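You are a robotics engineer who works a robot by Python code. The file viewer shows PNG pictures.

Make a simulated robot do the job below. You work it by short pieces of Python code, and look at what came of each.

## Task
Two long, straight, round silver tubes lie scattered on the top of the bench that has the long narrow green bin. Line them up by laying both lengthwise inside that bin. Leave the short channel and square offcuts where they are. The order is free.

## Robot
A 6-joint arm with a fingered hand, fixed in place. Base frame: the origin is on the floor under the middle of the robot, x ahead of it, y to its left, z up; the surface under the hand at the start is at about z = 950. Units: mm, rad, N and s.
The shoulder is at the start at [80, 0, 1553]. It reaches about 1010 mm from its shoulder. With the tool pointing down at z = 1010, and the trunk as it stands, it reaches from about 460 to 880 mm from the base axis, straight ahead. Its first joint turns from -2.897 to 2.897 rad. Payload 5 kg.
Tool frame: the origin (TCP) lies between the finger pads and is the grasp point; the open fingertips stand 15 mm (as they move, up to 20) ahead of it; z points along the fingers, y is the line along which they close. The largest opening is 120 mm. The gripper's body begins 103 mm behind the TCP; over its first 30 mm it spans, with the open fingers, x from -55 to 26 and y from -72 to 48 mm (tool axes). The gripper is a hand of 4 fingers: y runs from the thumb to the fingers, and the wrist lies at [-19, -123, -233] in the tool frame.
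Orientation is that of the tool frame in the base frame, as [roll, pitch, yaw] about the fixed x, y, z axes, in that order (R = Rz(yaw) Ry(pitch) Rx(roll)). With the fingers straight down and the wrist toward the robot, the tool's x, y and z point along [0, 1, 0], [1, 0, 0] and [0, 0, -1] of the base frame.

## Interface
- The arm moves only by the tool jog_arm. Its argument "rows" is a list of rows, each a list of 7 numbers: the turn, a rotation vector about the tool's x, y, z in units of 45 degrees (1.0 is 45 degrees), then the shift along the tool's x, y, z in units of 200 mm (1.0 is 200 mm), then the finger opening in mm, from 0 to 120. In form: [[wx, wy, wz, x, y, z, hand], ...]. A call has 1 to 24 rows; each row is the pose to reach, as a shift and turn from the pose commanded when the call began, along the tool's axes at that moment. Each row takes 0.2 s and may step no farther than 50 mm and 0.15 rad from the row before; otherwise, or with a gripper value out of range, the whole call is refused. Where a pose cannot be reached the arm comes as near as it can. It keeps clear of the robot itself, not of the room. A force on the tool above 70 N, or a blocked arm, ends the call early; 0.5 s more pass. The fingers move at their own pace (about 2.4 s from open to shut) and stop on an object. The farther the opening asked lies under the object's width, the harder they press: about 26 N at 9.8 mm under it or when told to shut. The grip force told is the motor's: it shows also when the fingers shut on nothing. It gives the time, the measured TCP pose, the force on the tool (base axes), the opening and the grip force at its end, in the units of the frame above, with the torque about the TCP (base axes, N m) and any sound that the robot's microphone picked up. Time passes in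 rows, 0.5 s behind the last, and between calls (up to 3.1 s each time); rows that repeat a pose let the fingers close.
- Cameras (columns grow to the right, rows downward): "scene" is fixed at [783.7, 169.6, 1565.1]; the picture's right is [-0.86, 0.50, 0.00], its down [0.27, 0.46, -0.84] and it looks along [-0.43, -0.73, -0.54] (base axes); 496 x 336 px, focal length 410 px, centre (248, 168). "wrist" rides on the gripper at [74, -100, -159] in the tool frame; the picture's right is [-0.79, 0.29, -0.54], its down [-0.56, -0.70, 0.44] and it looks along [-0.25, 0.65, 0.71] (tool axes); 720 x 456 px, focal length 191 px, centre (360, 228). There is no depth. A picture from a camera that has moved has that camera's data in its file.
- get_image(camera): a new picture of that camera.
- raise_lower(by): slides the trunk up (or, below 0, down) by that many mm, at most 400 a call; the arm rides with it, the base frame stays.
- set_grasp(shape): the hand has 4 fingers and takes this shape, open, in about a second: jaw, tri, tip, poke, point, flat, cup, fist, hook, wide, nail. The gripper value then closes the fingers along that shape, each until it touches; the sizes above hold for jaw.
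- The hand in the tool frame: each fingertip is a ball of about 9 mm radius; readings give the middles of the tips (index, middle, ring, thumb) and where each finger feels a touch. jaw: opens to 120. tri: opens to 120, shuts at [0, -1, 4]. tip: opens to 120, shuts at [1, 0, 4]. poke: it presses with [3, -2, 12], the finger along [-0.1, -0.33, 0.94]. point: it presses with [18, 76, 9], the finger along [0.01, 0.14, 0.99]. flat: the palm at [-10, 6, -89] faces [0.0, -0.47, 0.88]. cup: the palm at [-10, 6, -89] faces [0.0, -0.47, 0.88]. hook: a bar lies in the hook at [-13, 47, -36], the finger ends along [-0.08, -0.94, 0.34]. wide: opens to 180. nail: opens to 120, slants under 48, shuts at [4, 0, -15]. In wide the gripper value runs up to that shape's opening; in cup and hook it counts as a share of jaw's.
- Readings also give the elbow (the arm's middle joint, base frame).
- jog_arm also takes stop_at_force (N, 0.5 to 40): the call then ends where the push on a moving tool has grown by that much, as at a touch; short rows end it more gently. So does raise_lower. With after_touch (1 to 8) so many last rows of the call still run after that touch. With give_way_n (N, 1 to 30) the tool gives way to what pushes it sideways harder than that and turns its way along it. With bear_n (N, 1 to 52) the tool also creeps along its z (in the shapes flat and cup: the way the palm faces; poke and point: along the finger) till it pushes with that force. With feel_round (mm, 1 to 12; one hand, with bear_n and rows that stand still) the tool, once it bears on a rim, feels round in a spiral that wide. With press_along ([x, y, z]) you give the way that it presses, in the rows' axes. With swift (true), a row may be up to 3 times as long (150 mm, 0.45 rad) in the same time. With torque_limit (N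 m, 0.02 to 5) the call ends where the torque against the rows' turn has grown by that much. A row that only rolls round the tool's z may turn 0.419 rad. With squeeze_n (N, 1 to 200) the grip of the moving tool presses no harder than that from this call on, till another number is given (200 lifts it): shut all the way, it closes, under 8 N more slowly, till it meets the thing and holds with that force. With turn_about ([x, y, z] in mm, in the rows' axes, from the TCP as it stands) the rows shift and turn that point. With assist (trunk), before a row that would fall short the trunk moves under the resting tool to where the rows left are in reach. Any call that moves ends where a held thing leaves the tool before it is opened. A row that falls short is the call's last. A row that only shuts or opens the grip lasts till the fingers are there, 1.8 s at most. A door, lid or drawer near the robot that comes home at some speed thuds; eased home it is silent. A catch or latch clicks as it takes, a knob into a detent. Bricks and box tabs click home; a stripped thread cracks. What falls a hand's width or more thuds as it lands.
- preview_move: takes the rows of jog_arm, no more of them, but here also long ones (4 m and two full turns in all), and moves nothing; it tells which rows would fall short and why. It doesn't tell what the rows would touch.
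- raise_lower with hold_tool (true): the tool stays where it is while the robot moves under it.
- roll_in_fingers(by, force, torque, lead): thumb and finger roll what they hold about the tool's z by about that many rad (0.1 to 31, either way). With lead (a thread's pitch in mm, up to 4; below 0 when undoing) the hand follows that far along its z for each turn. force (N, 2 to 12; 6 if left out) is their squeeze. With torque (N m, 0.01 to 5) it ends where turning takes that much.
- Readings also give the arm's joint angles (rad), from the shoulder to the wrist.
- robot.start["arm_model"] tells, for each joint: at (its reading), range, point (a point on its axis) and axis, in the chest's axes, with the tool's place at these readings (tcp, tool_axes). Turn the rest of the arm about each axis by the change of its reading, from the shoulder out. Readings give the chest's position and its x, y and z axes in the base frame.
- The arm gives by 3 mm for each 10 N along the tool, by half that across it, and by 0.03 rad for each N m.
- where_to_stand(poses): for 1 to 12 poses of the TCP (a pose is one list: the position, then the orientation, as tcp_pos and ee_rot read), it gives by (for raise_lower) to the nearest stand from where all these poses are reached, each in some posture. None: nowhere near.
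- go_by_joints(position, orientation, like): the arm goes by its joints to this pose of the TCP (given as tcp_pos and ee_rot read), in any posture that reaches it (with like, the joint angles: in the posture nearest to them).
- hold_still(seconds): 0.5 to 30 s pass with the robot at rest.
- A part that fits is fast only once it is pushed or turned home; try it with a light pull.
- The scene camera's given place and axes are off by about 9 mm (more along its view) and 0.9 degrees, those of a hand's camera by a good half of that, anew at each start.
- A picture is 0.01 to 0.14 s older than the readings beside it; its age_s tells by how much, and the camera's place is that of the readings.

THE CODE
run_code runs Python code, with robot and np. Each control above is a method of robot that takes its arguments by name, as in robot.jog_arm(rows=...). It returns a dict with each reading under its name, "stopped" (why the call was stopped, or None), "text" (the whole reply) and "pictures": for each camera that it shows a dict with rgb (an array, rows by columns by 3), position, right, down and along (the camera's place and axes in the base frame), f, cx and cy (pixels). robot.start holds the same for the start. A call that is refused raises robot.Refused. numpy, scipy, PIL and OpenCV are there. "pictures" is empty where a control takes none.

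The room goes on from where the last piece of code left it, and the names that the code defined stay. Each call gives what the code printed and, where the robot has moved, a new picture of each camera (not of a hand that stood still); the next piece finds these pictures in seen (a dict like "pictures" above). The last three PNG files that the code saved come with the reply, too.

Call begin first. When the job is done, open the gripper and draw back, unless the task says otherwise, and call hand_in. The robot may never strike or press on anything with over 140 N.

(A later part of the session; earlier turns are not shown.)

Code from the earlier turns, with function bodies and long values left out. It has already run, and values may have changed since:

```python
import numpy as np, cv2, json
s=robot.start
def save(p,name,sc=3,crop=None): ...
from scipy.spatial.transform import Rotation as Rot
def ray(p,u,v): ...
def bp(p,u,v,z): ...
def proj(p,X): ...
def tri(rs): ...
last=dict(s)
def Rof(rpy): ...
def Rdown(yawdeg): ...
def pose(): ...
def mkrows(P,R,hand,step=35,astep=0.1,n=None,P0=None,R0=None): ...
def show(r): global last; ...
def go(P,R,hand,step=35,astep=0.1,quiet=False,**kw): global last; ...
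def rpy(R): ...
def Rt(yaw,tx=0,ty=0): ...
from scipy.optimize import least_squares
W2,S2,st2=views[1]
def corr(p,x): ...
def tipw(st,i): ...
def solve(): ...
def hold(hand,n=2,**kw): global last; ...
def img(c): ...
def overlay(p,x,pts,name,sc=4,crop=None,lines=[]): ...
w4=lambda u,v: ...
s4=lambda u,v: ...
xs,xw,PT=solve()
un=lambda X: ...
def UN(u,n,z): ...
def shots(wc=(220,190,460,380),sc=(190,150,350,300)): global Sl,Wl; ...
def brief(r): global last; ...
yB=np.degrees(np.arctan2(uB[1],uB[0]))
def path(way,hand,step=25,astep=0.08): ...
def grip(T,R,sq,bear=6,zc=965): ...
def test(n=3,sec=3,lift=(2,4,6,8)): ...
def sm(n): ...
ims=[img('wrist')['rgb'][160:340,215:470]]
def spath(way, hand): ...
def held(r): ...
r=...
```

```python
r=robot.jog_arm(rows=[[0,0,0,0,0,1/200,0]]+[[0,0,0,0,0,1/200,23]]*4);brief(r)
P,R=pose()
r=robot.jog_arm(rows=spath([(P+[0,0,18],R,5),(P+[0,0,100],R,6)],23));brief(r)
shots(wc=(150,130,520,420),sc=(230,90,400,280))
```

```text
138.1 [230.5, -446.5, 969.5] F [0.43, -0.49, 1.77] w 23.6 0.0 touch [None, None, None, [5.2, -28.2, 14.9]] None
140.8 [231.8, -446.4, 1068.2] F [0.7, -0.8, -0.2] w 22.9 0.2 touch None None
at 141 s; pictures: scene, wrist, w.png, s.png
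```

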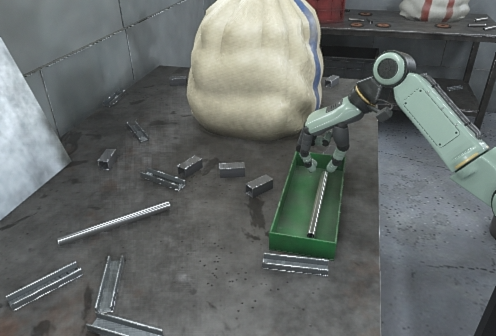

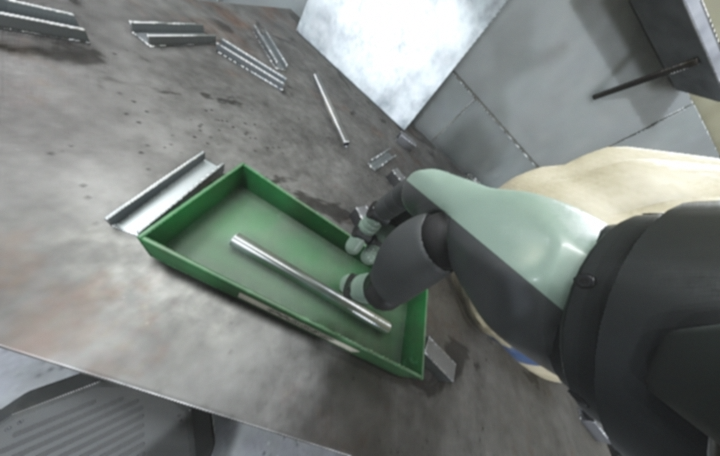

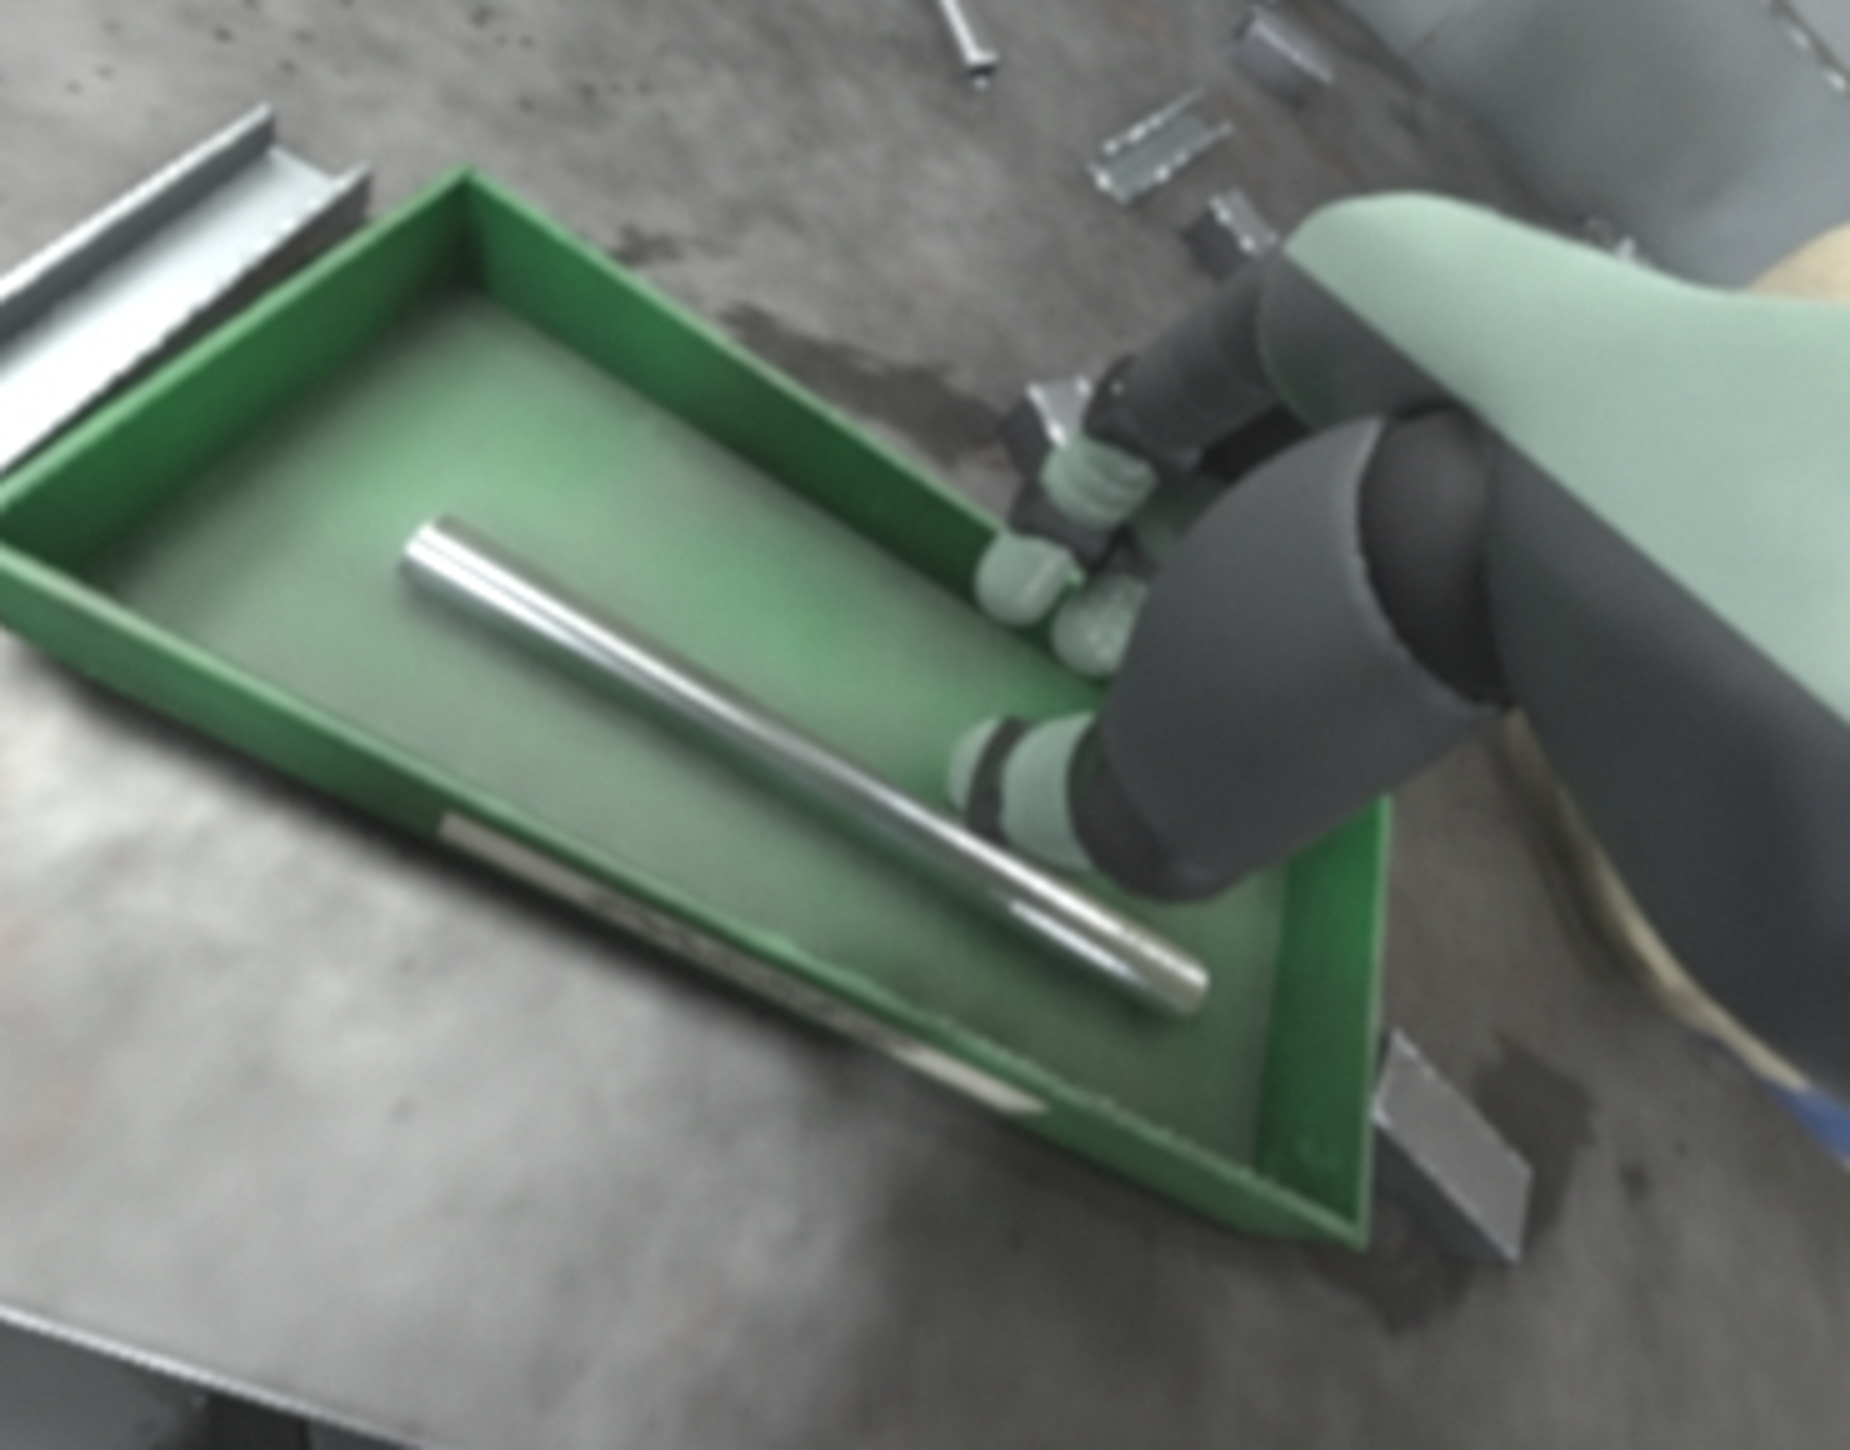

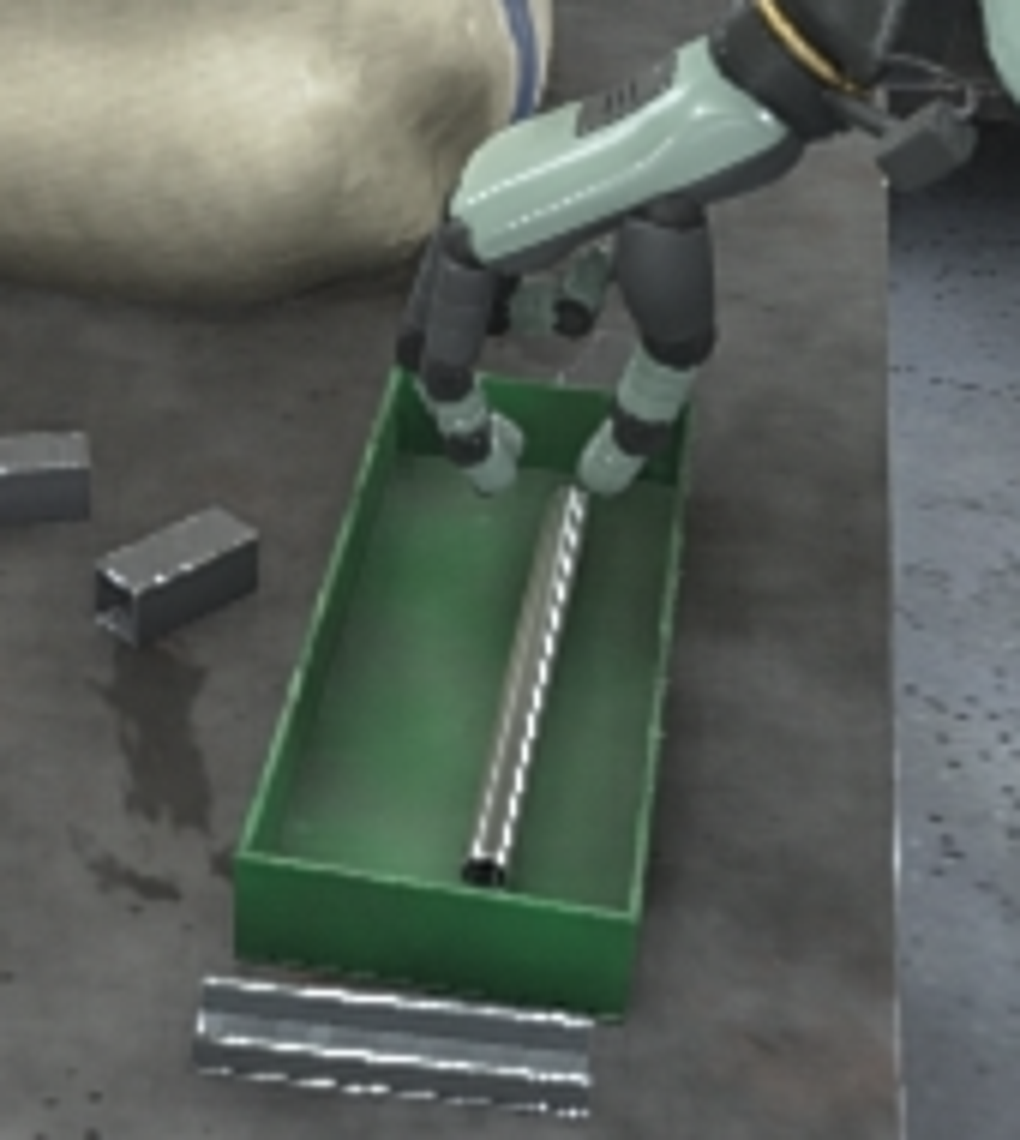

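```python
am=s['arm_model'];AT=np.array(am['at']);PTS=np.array(am['point']);AX=np.array(am['axis']);RG=np.array(am['range'])
def fk(q,cz):
    R=np.eye(3);t=np.zeros(3);pts=[]
    for i in range(7):
        pts.append(R@PTS[i]+t+[0,0,cz])
        if i==2: continue
        Ri=Rot.from_rotvec(AX[i]/np.linalg.norm(AX[i])*(q[i]-AT[i])).as_matrix()
        t=R@(PTS[i]-Ri@PTS[i])+t;R=R@Ri
    return R@np.array(am['tcp'])+t+[0,0,cz],R@np.array(am['tool_axes']).T,np.array(pts)
idx=[0,1,3,4,5,6]
def ik(P,R,cz,q0):
    def f(x):
        q=np.zeros(7);q[idx]=x;p,r,_=fk(q,cz)
        return np.r_[p-P,300*Rot.from_matrix(r.T@R).as_rotvec()]
    x0=np.clip(np.array(q0)[idx],RG[idx,0]+1e-3,RG[idx,1]-1e-3)
    so=least_squares(f,x0,bounds=(RG[idx,0],RG[idx,1]))
    q=np.zeros(7);q[idx]=so.x
    return q,np.linalg.norm(so.fun),fk(q,cz)[2]
print(fk(last['joint angles'],1553)[0],last['tcp_pos'])
q0=st2['joint angles']
for dz in (0,-100,-200,-300):
    print('trunk',dz)
    for P,y in [([570,-633,964],2),([570,-633,1010],2),([590,-633,964],2),([555,-585,964],2),([555,-585,1030],2),([520,-520,964],15),(UN(-180,-52,1030),45),(UN(-180,-52,968),45)]:
        q,e,pts=ik(np.array(P,float),Rdown(y),1553+dz,q0)
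        print(np.array(P),y,'err %.1f'%e,np.round(q,2).tolist(),'elbow',pts[3],'w',pts[5])
```

```text
[ 230.  -446.7 1069.2] [231.8, -446.4, 1068.2]
trunk 0
[ 570 -633  964] 2 err 23.7 [0.84, 0.99, 0.0, 0.21, -0.6, -0.73, 1.05] elbow [ 322.8 -268.1 1362.6] w [ 525.9 -492.6 1203.3]
[ 570 -633 1010] 2 err 6.1 [0.83, 1.05, 0.0, 0.21, -0.56, -0.81, 1.0] elbow [ 331.  -275.4 1384.9] w [ 540.9 -505.9 1244.2]
[ 590 -633  964] 2 err 34.3 [0.82, 1.0, 0.0, 0.21, -0.61, -0.73, 1.08] elbow [ 328.4 -264.  1364.1] w [ 536.2 -485.  1206. ]
[ 555 -585  964] 2 err 0.0 [0.8, 0.8, 0.0, 0.58, -0.52, -0.94, 0.95] elbow [ 303.3 -228.8 1298.3] w [ 531.3 -462.8 1197. ]
[ 555 -585 1030] 2 err 0.0 [0.8, 0.75, 0.0, 0.89, -0.46, -1.16, 0.82] elbow [ 292.9 -218.2 1280.7] w [ 531.3 -462.8 1263. ]
[ 520 -520  964] 15 err 0.0 [0.81, 0.48, 0.0, 1.17, -0.33, -1.09, 0.57] elbow [ 232.9 -159.4 1209.1] w [ 469.4 -406.3 1197. ]
[ 251.5 -468.9 1030. ] 45 err 0.0 [1.39, 0.1, 0.0, 1.92, 0.35, -1.47, -0.55] elbow [  93.9  -77.3 1151.8] w [ 150.9 -395.8 1263. ]
[ 251.5 -468.9  968. ] 45 err 0.0 [1.39, 0.06, 0.0, 1.77, 0.36, -1.3, -0.61] elbow [  91.3  -62.9 1149.2] w [ 150.9 -395.8 1201. ]
trunk -100
[ 570 -633  964] 2 err 0.0 [0.83, 0.95, 0.0, 0.59, -0.46, -1.06, 0.83] elbow [ 318.3 -260.9 1247.5] w [ 546.3 -510.8 1197. ]
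[ 570 -633 1010] 2 err 0.0 [0.83, 0.93, 0.0, 0.76, -0.43, -1.2, 0.76] elbow [ 315.7 -258.1 1241.2] w [ 546.3 -510.8 1243. ]
[ 590 -633  964] 2 err 0.0 [0.81, 1.09, 0.0, 0.28, -0.52, -0.93, 0.95] elbow [ 341.6 -274.7 1300.8] w [ 566.3 -510.8 1197. ]
[ 555 -585  964] 2 err 0.0 [0.8, 0.75, 0.0, 0.99, -0.44, -1.25, 0.77] elbow [ 292.8 -218.1 1180.6] w [ 531.3 -462.8 1197. ]
[ 555 -585 1030] 2 err 0.0 [0.8, 0.78, 0.0, 1.13, -0.42, -1.41, 0.7] elbow [ 298.1 -223.6 1189.4] w [ 531.3 -462.9 1263. ]
[ 520 -520  964] 15 err 0.0 [0.81, 0.5, 0.0, 1.42, -0.3, -1.35, 0.48] elbow [ 239.6 -166.4 1115.5] w [ 469.4 -406.3 1197. ]
[ 251.5 -468.9 1030. ] 45 err 0.0 [1.39, 0.21, 0.0, 2.09, 0.36, -1.74, -0.44] elbow [ 101.9 -122.2 1063.5] w [ 150.9 -395.8 1263. ]
[ 251.5 -468.9  968. ] 45 err 0.0 [1.39, 0.13, 0.0, 1.99, 0.35, -1.57, -0.51] elbow [  96.4  -91.3 1054.9] w [ 150.9 -395.8 1201. ]
trunk -200
[ 570 -633  964] 2 err 0.0 [0.83, 0.95, 0.0, 0.88, -0.41, -1.33, 0.7] elbow [ 318.2 -260.8 1147.3] w [ 546.3 -510.9 1197. ]
[ 570 -633 1010] 2 err 0.0 [0.83, 0.98, 0.0, 0.95, -0.41, -1.42, 0.66] elbow [ 322.7 -265.8 1159.4] w [ 546.3 -510.9 1243. ]
[ 590 -633  964] 2 err 0.0 [0.81, 1.01, 0.0, 0.76, -0.43, -1.28, 0.75] elbow [ 331.4 -263.9 1167.9] w [ 566.3 -510.9 1197. ]
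[ 555 -585  964] 2 err 0.0 [0.8, 0.8, 0.0, 1.18, -0.42, -1.48, 0.67] elbow [ 302.9 -228.4 1097.6] w [ 531.3 -462.9 1197. ]
[ 555 -585 1030] 2 err 0.0 [0.8, 0.87, 0.0, 1.25, -0.42, -1.6, 0.61] elbow [ 314.4 -240.3 1119.9] w [ 531.3 -462.9 1263. ]
[ 520 -520  964] 15 err 0.0 [0.81, 0.59, 0.0, 1.57, -0.29, -1.58, 0.41] elbow [ 260.  -187.7 1037.7] w [ 469.4 -406.3 1197. ]
[ 251.5 -468.9 1030. ] 45 err 1.0 [1.39, 0.39, 0.0, 2.2, 0.39, -2.01, -0.33] elbow [ 113.8 -188.9  992.1] w [ 150.7 -395.6 1262.1]
[ 251.5 -468.9  968. ] 45 err 0.0 [1.39, 0.28, 0.0, 2.14, 0.37, -1.85, -0.4] elbow [ 106.1 -145.7  972. ] w [ 150.9 -395.8 1201. ]
trunk -300
[ 570 -633  964] 2 err 0.0 [0.83, 1.04, 0.0, 0.99, -0.4, -1.52, 0.62] elbow [ 329.7 -273.4 1079.9] w [ 546.3 -510.9 1197. ]
[ 570 -633 1010] 2 err 0.0 [0.83, 1.1, 0.0, 1.01, -0.4, -1.59, 0.59] elbow [ 336.2 -280.5 1102.2] w [ 546.3 -510.9 1243. ]
[ 590 -633  964] 2 err 0.0 [0.81, 1.09, 0.0, 0.89, -0.41, -1.47, 0.66] elbow [ 340.7 -273.7 1097.5] w [ 566.3 -510.9 1197. ]
[ 555 -585  964] 2 err 0.0 [0.8, 0.91, 0.0, 1.27, -0.42, -1.66, 0.59] elbow [ 321.2 -247.3 1034.5] w [ 531.3 -462.9 1197. ]
[ 555 -585 1030] 2 err 0.0 [0.8, 1.01, 0.0, 1.28, -0.42, -1.76, 0.54] elbow [ 334.8 -261.2 1068.8] w [ 531.3 -462.9 1263. ]
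[ 520 -520  964] 15 err 0.0 [0.81, 0.73, 0.0, 1.65, -0.3, -1.79, 0.35] elbow [ 288.4 -217.4  976.6] w [ 469.4 -406.3 1197. ]
[ 251.5 -468.9 1030. ] 45 err 58.2 [1.42, 0.5, 0.0, 2.24, 0.48, -2.01, -0.26] elbow [ 113.3 -225.   913.4] w [ 137.9 -391.4 1211.3]
[ 251.5 -468.9  968. ] 45 err 23.4 [1.4, 0.43, 0.0, 2.22, 0.42, -2.01, -0.31] elbow [ 114.2 -200.8  898.6] w [ 146.8 -392.4 1180.2]
at 141 s; pictures: none, as the robot has not moved
```

```python
r=go([450,-500,1090],Rdown(25),28,step=30,quiet=True)
r=robot.raise_lower(by=-130,hold_tool=True);show(r)
Wa=img('wrist');sta=dict(last)
rows=mkrows([570,-628,1020],Rdown(2),28,step=20)
print(robot.preview_move(rows=rows)['text'])
r=robot.jog_arm(rows=rows);show(r)
shots(wc=(120,80,480,380),sc=(30,120,230,280))
save(Wa,'wa.png',4,(200,80,480,330))
```

```text
[447.2, -499.9, 1091.1] [-3.141, -0.001, 0.436] [-0.5, 0.7, -0.7] 26.9 0.0 None
time: 145.5
tcp_pos: [447.9, -500.2, 1090.7]
ee_rot: [-3.141, -0.001, 0.436]
ft_force: [0.3, -0.1, 1.0]
wrist_torque: [0.02, -0.01, -0.01]
width: 26.9
grasp_force: 0.0
shape: tri
fingertips: [[10.8, 23.0, 4.9], [-10.8, 24.0, 4.7], [-33.2, -7.9, -66.1], [0.3, -24.3, 4.1]]
joint angles: [0.929, 0.543, 0.0, 1.88, -0.127, -1.784, 0.14]
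elbow: [224.7, -194.3, 1095.8]
trunk travel left (down, up): [-702.0, 138.0]
chest position: [0.7, -0.1, 1422.7]
chest axes: [[1.0, 0.0, -0.0001], [0.0, 1.0, 0.0002], [0.0001, -0.0002, 1.0]]
every row is in reach
fingertips at the last pose, as now bent (base frame): [[581.0, -651.0, 1015.0], [559.0, -652.0, 1015.0], [536.0, -621.0, 1086.0], [568.0, -604.0, 1016.0]]
time: 147.9
tcp_pos: [568.7, -628.7, 1019.7]
ee_rot: [-3.136, 0.005, 0.034]
ft_force: [-0.6, -0.5, 0.6]
wrist_torque: [0.02, -0.03, -0.01]
width: 27.0
grasp_force: 0.0
shape: tri
fingertips: [[10.8, 23.0, 4.9], [-10.8, 24.0, 4.7], [-33.2, -7.9, -66.1], [0.3, -24.3, 4.1]]
joint angles: [0.827, 0.929, 0.0, 0.881, -0.417, -1.319, 0.709]
elbow: [316.8, -258.7, 1210.2]
joints allow a turn about the tool's z of: [0.349, -1.396]
trunk travel left (down, up): [-702.0, 138.0]
chest position: [0.9, -0.1, 1422.7]
chest axes: [[1.0, 0.0, -0.0003], [0.0, 1.0, 0.0003], [0.0003, -0.0003, 1.0]]
at 148 s; pictures: scene, wrist, w.png, s.png, wa.png
```

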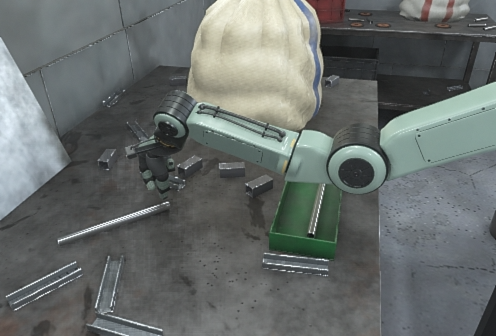

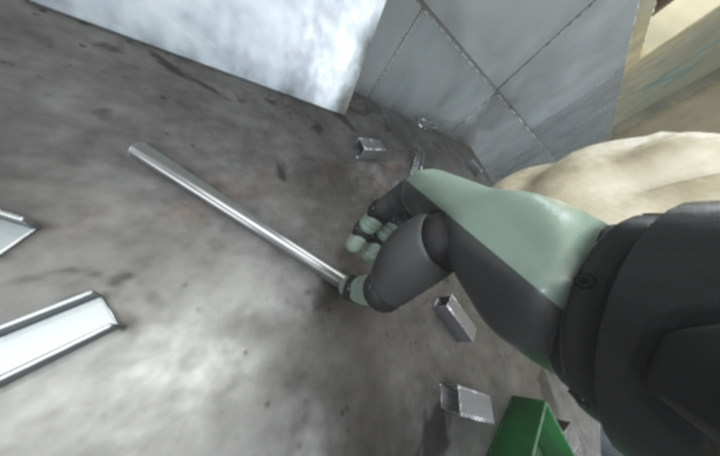

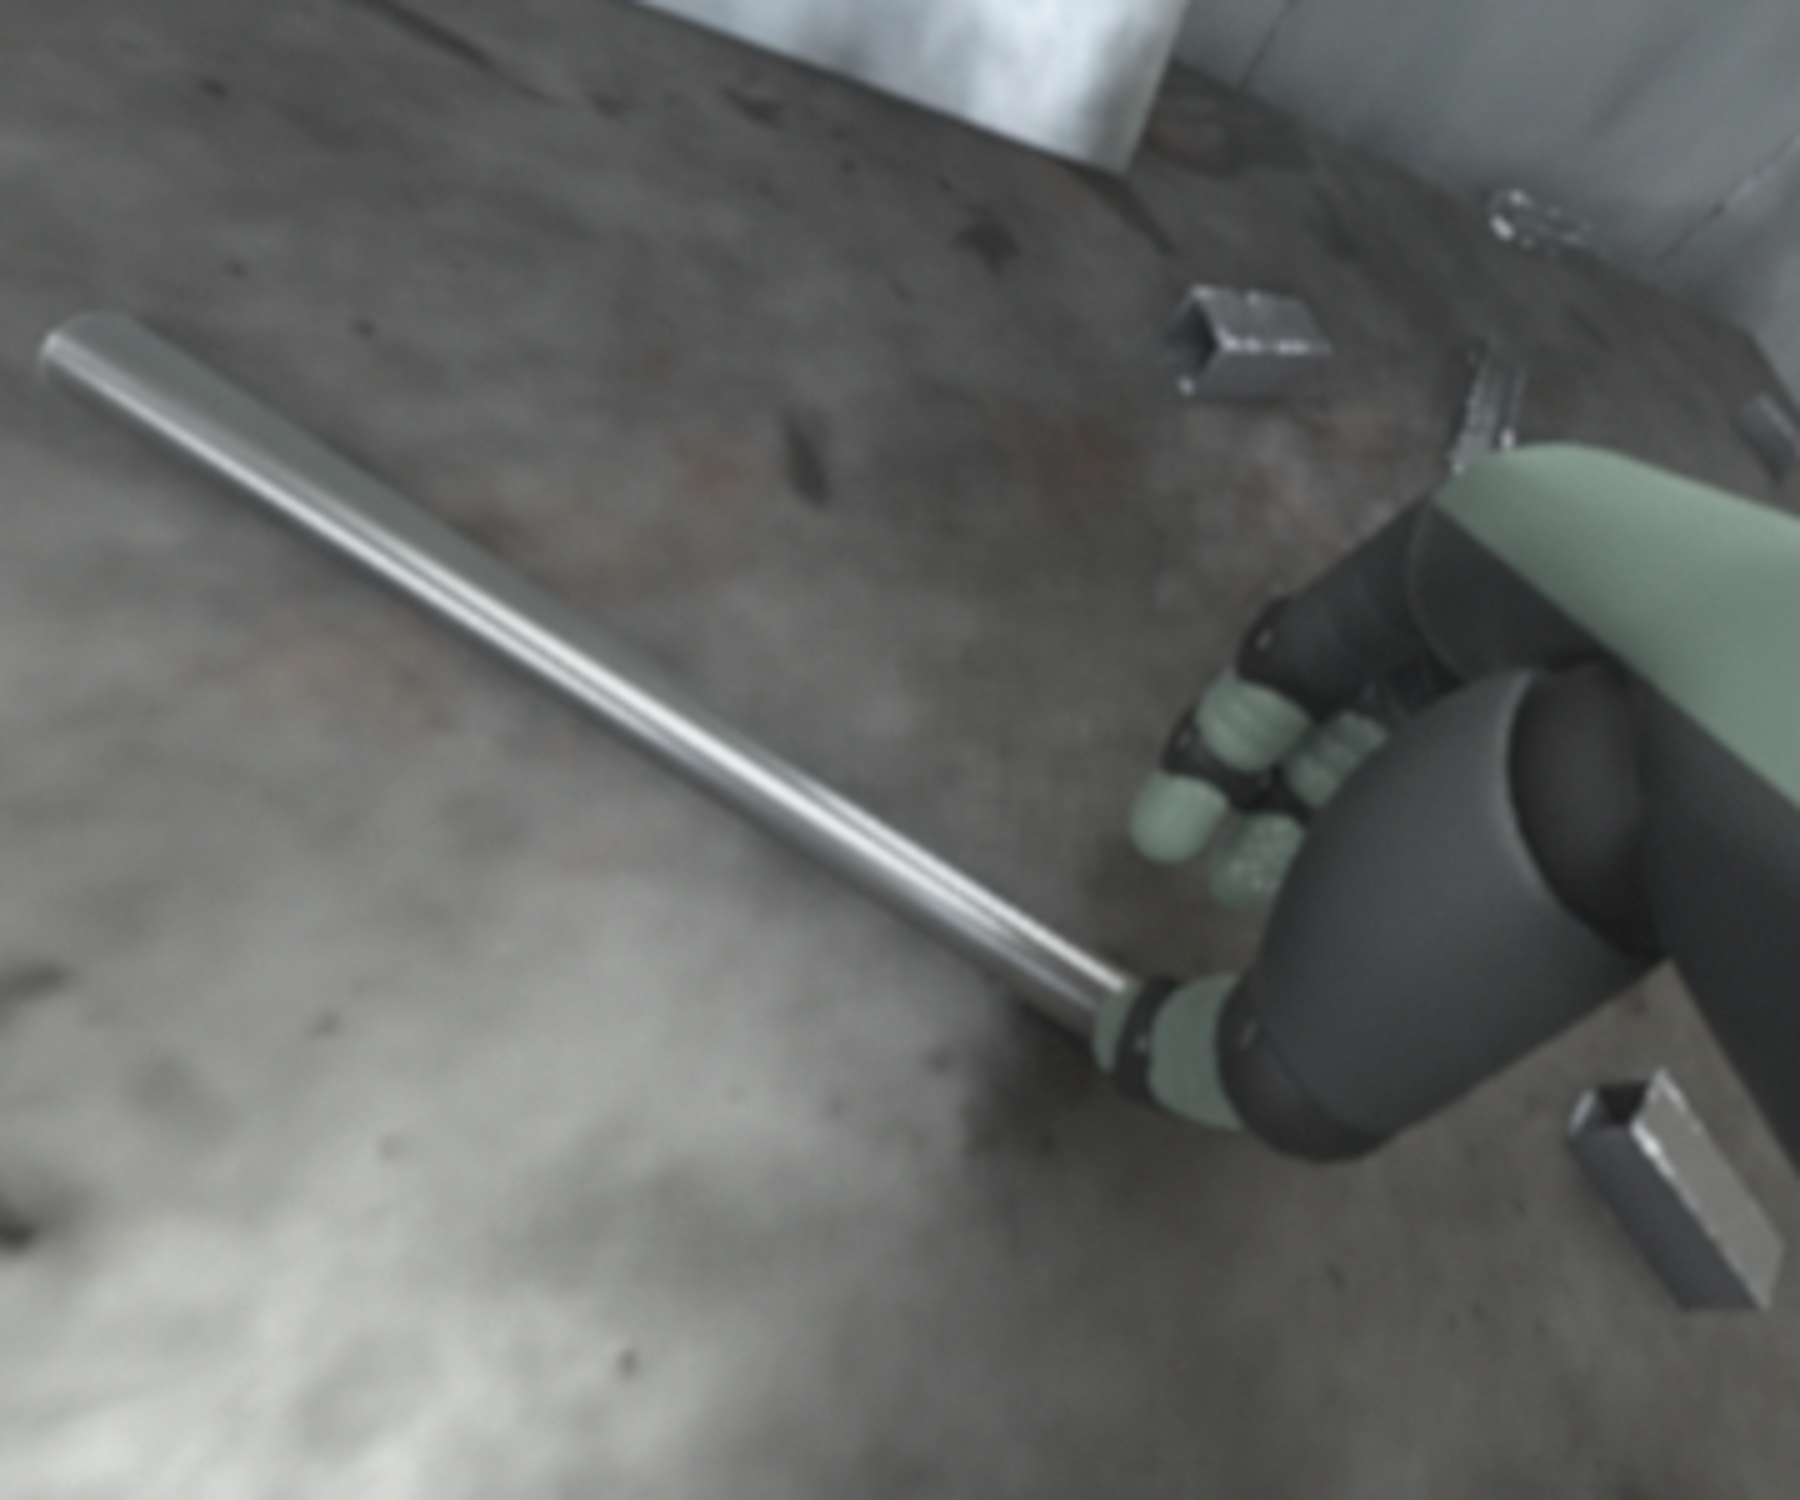

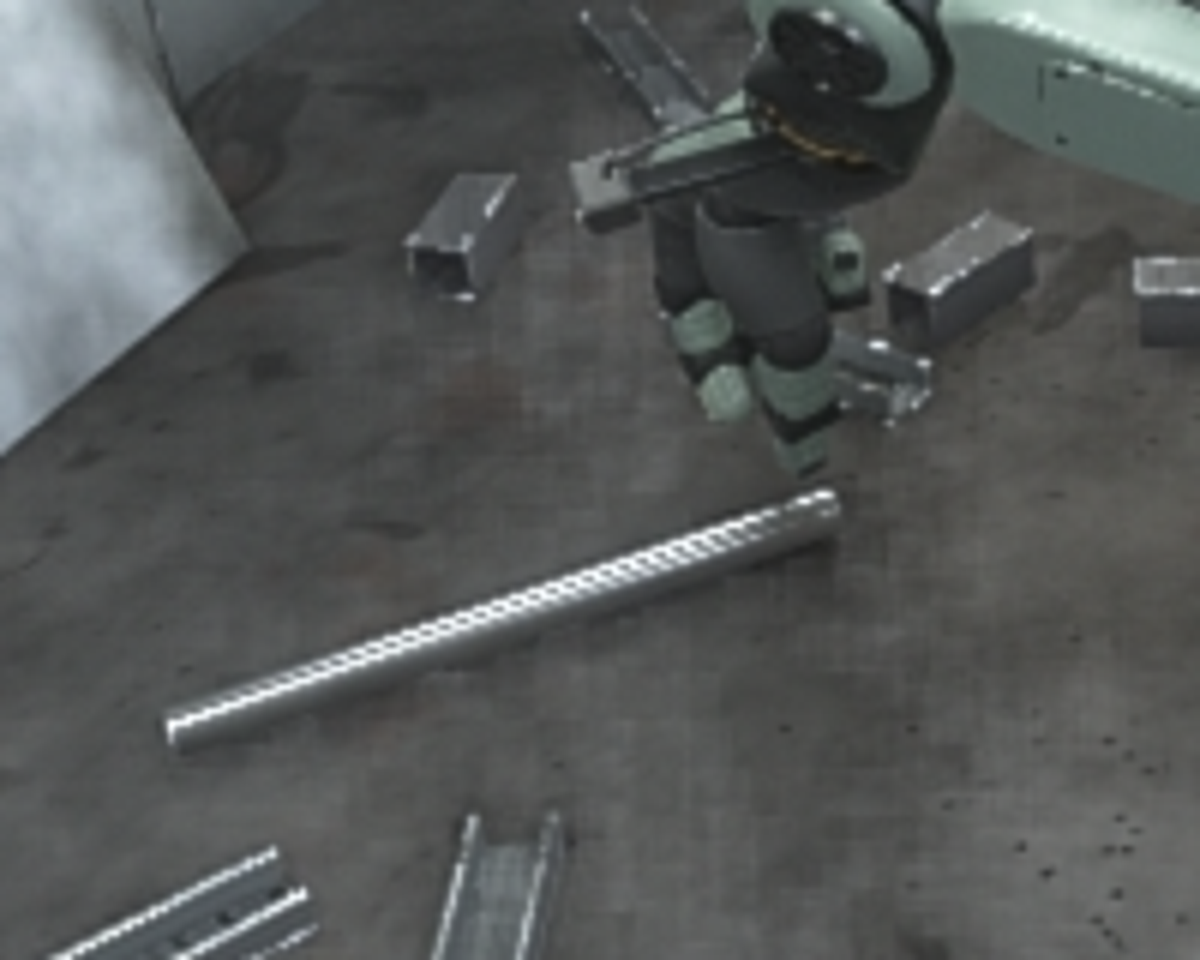

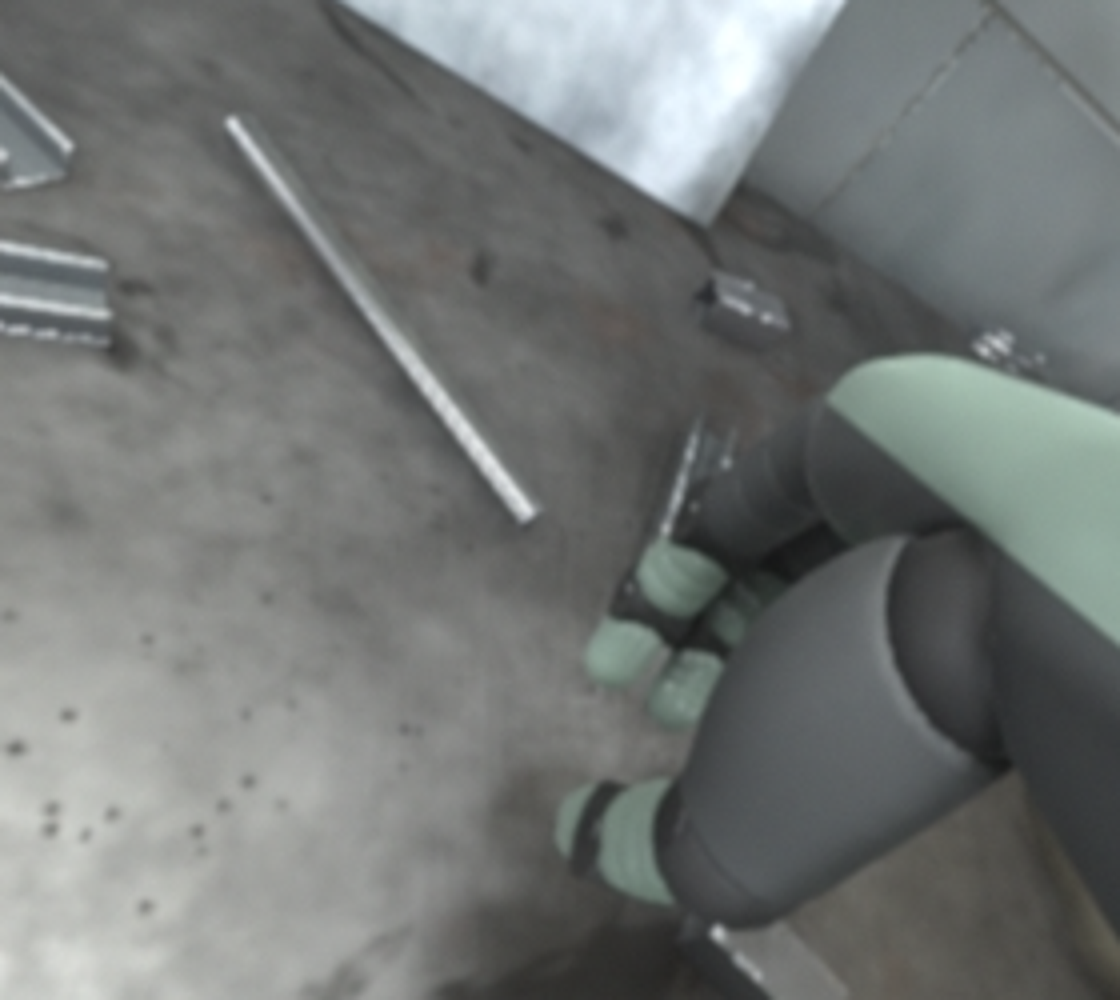

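```python
Wc=corr(Wl,xw);Sc=corr(Sl,xs);Wac=corr(Wa,xw)
Bl,e=tri([ray(Wc,120+75/5,80+345/5),ray(Sc,30+170/6,120+732/6),ray(Wac,200+235/4,80+121/4)]);print(Bl,e)
Br,e=tri([ray(Sc,30+836/6,120+506/6),ray(Wac,200+531/4,80+515/4)]);print(Br,e,np.linalg.norm(Bl-Br))
print(bp(Wc,120+1105/5,80+997/5,959.5),bp(Wc,120+75/5,80+345/5,959.5),bp(Wac,200+531/4,80+515/4,959.5))
a=bp(Wc,120+1105/5,80+997/5,959.5);b=bp(Wc,120+75/5,80+345/5,959.5)
yawB=np.degrees(np.arctan2(*(b-a)[[1,0]]));print(yawB)
G=a+(b-a)*(578-a[0])/(b[0]-a[0]);print(G)
print(robot.preview_move(rows=mkrows([G[0],G[1],960],Rdown(yawB),30,n=6))['text'])
r=go([G[0],G[1],985],Rdown(yawB),32,step=10,quiet=True,stop_at_force=3)
shots(wc=(220,160,460,360),sc=(110,150,230,250))
```

```text
[ 805.2 -625.7  963.8] [0.5, 0.4, 0.3]
[ 547.8 -626.8  964.3] [0.7, 0.7] 257.31610244906864
[ 559.2 -631.4  959.5] [ 809.2 -627.9  959.5] [ 549.6 -631.8  959.5]
0.7977348934871799
[ 578.  -631.1  959.5]
every row is in reach
fingertips at the last pose, as now bent (base frame): [[590.0, -654.0, 955.0], [568.0, -654.0, 955.0], [545.0, -623.0, 1026.0], [578.0, -607.0, 956.0]]
[578.2, -630.0, 984.9] [3.141, -0.004, 0.021] [1.0, 0.4, 0.0] 30.7 0.0 None
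at 150 s; pictures: scene, wrist, w.png, s.png
```

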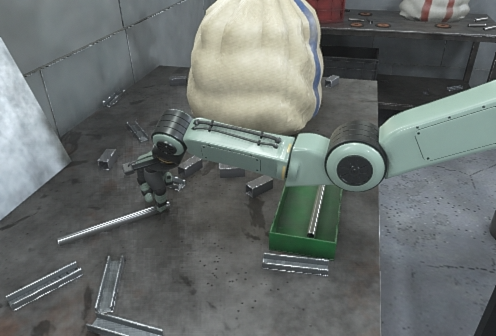

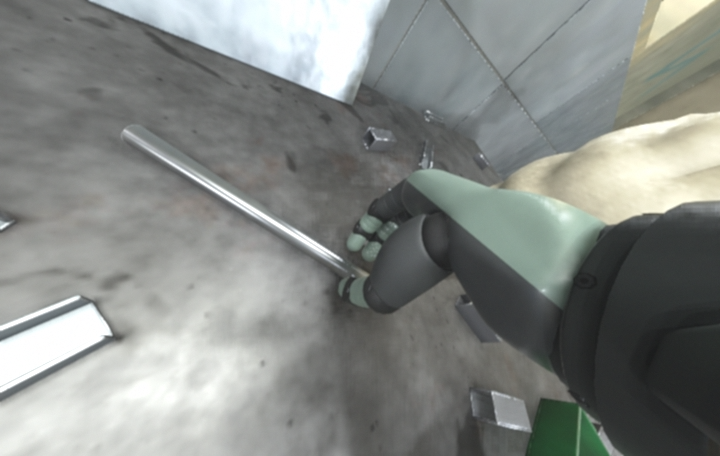

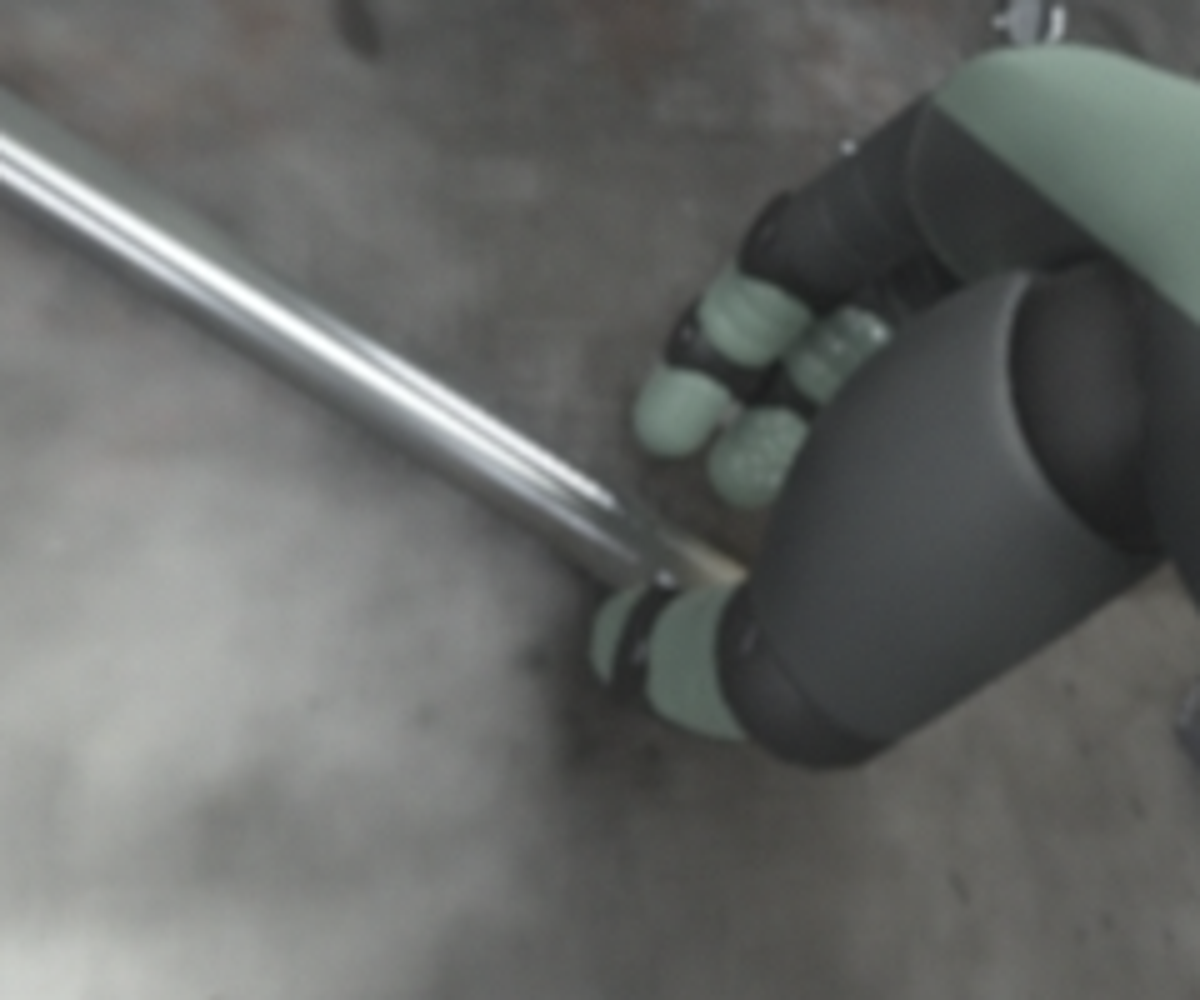

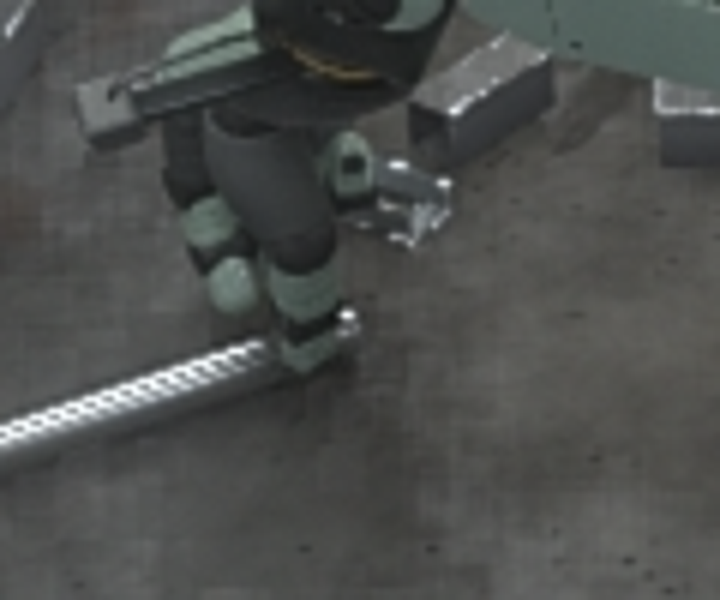

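```python
RB=Rdown(yawB)
r=go([G[0],G[1],959],RB,30,step=3,stop_at_force=2.5,quiet=True)
r=robot.jog_arm(rows=[[0,0,0,0,0,0,24]]*6,bear_n=4);brief(r)
r=robot.jog_arm(rows=[[0,0,0,0,0,0,0]]*5,bear_n=4,squeeze_n=10);brief(r)
r=robot.jog_arm(rows=[[0,0,0,0,0,-z/200,0] for z in (1.5,3,4)]);brief(r)
if held(r):
    P,R=pose()
    r=robot.jog_arm(rows=spath([([P[0]-112,P[1]+45,P[2]+0.5],Rdown(2),20)],0),stop_at_force=8);show(r)
shots(wc=(100,80,480,380),sc=(70,130,290,290))
```

```text
[578.9, -632.2, 966.1] [3.137, -0.001, 0.014] [0.7, 0.0, 0.2] 30.2 0.2 stopped in row 9: the force on the tool changed by as much as was asked; the commanded pose now lies on the row's line, as far along as the tool got
153.6 [578.8, -632.7, 965.9] F [0.05, -1.08, 3.12] w 24.1 0.2 touch [None, None, None, [5.3, -25.7, 15.0]] None
155.8 [578.2, -630.4, 966.1] F [0.35, 0.77, 3.84] w 12.5 9.9 touch [[12.0, 8.4, 5.4], [-11.1, 8.2, 4.0], None, [1.0, -14.9, 8.8]] None
156.5 [578.2, -630.6, 966.4] F [0.4, -0.1, -0.7] w 12.4 10.2 touch [[11.6, 8.3, 4.8], [-10.7, 7.7, 4.2], None, [-0.4, -10.8, 4.6]] None
time: 162.4
tcp_pos: [466.1, -587.8, 966.3]
ee_rot: [3.136, 0.0, 0.038]
ft_force: [0.7, 0.3, -0.9]
wrist_torque: [-0.04, 0.0, -0.03]
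width: 12.4
grasp_force: 9.8
shape: tri
fingertips: [[12.2, 13.3, 4.9], [-11.3, 15.6, 3.9], [-33.4, -4.8, -76.2], [0.2, -19.2, 3.5]]
touch: [[11.6, 7.7, 5.6], [-10.9, 8.4, 3.7], -, [0.0, -10.9, 3.5]]
joint angles: [0.908, 0.59, 0.0, 1.368, -0.368, -1.415, 0.581]
elbow: [240.2, -205.5, 1104.1]
joints allow a turn about the tool's z of: [1.047, -1.92]
trunk travel left (down, up): [-702.0, 138.0]
chest position: [1.2, -0.8, 1423.4]
chest axes: [[1.0, 0.0, -0.0001], [0.0, 1.0, 0.0002], [0.0001, -0.0002, 1.0]]
at 162 s; pictures: scene, wrist, w.png, s.png
```

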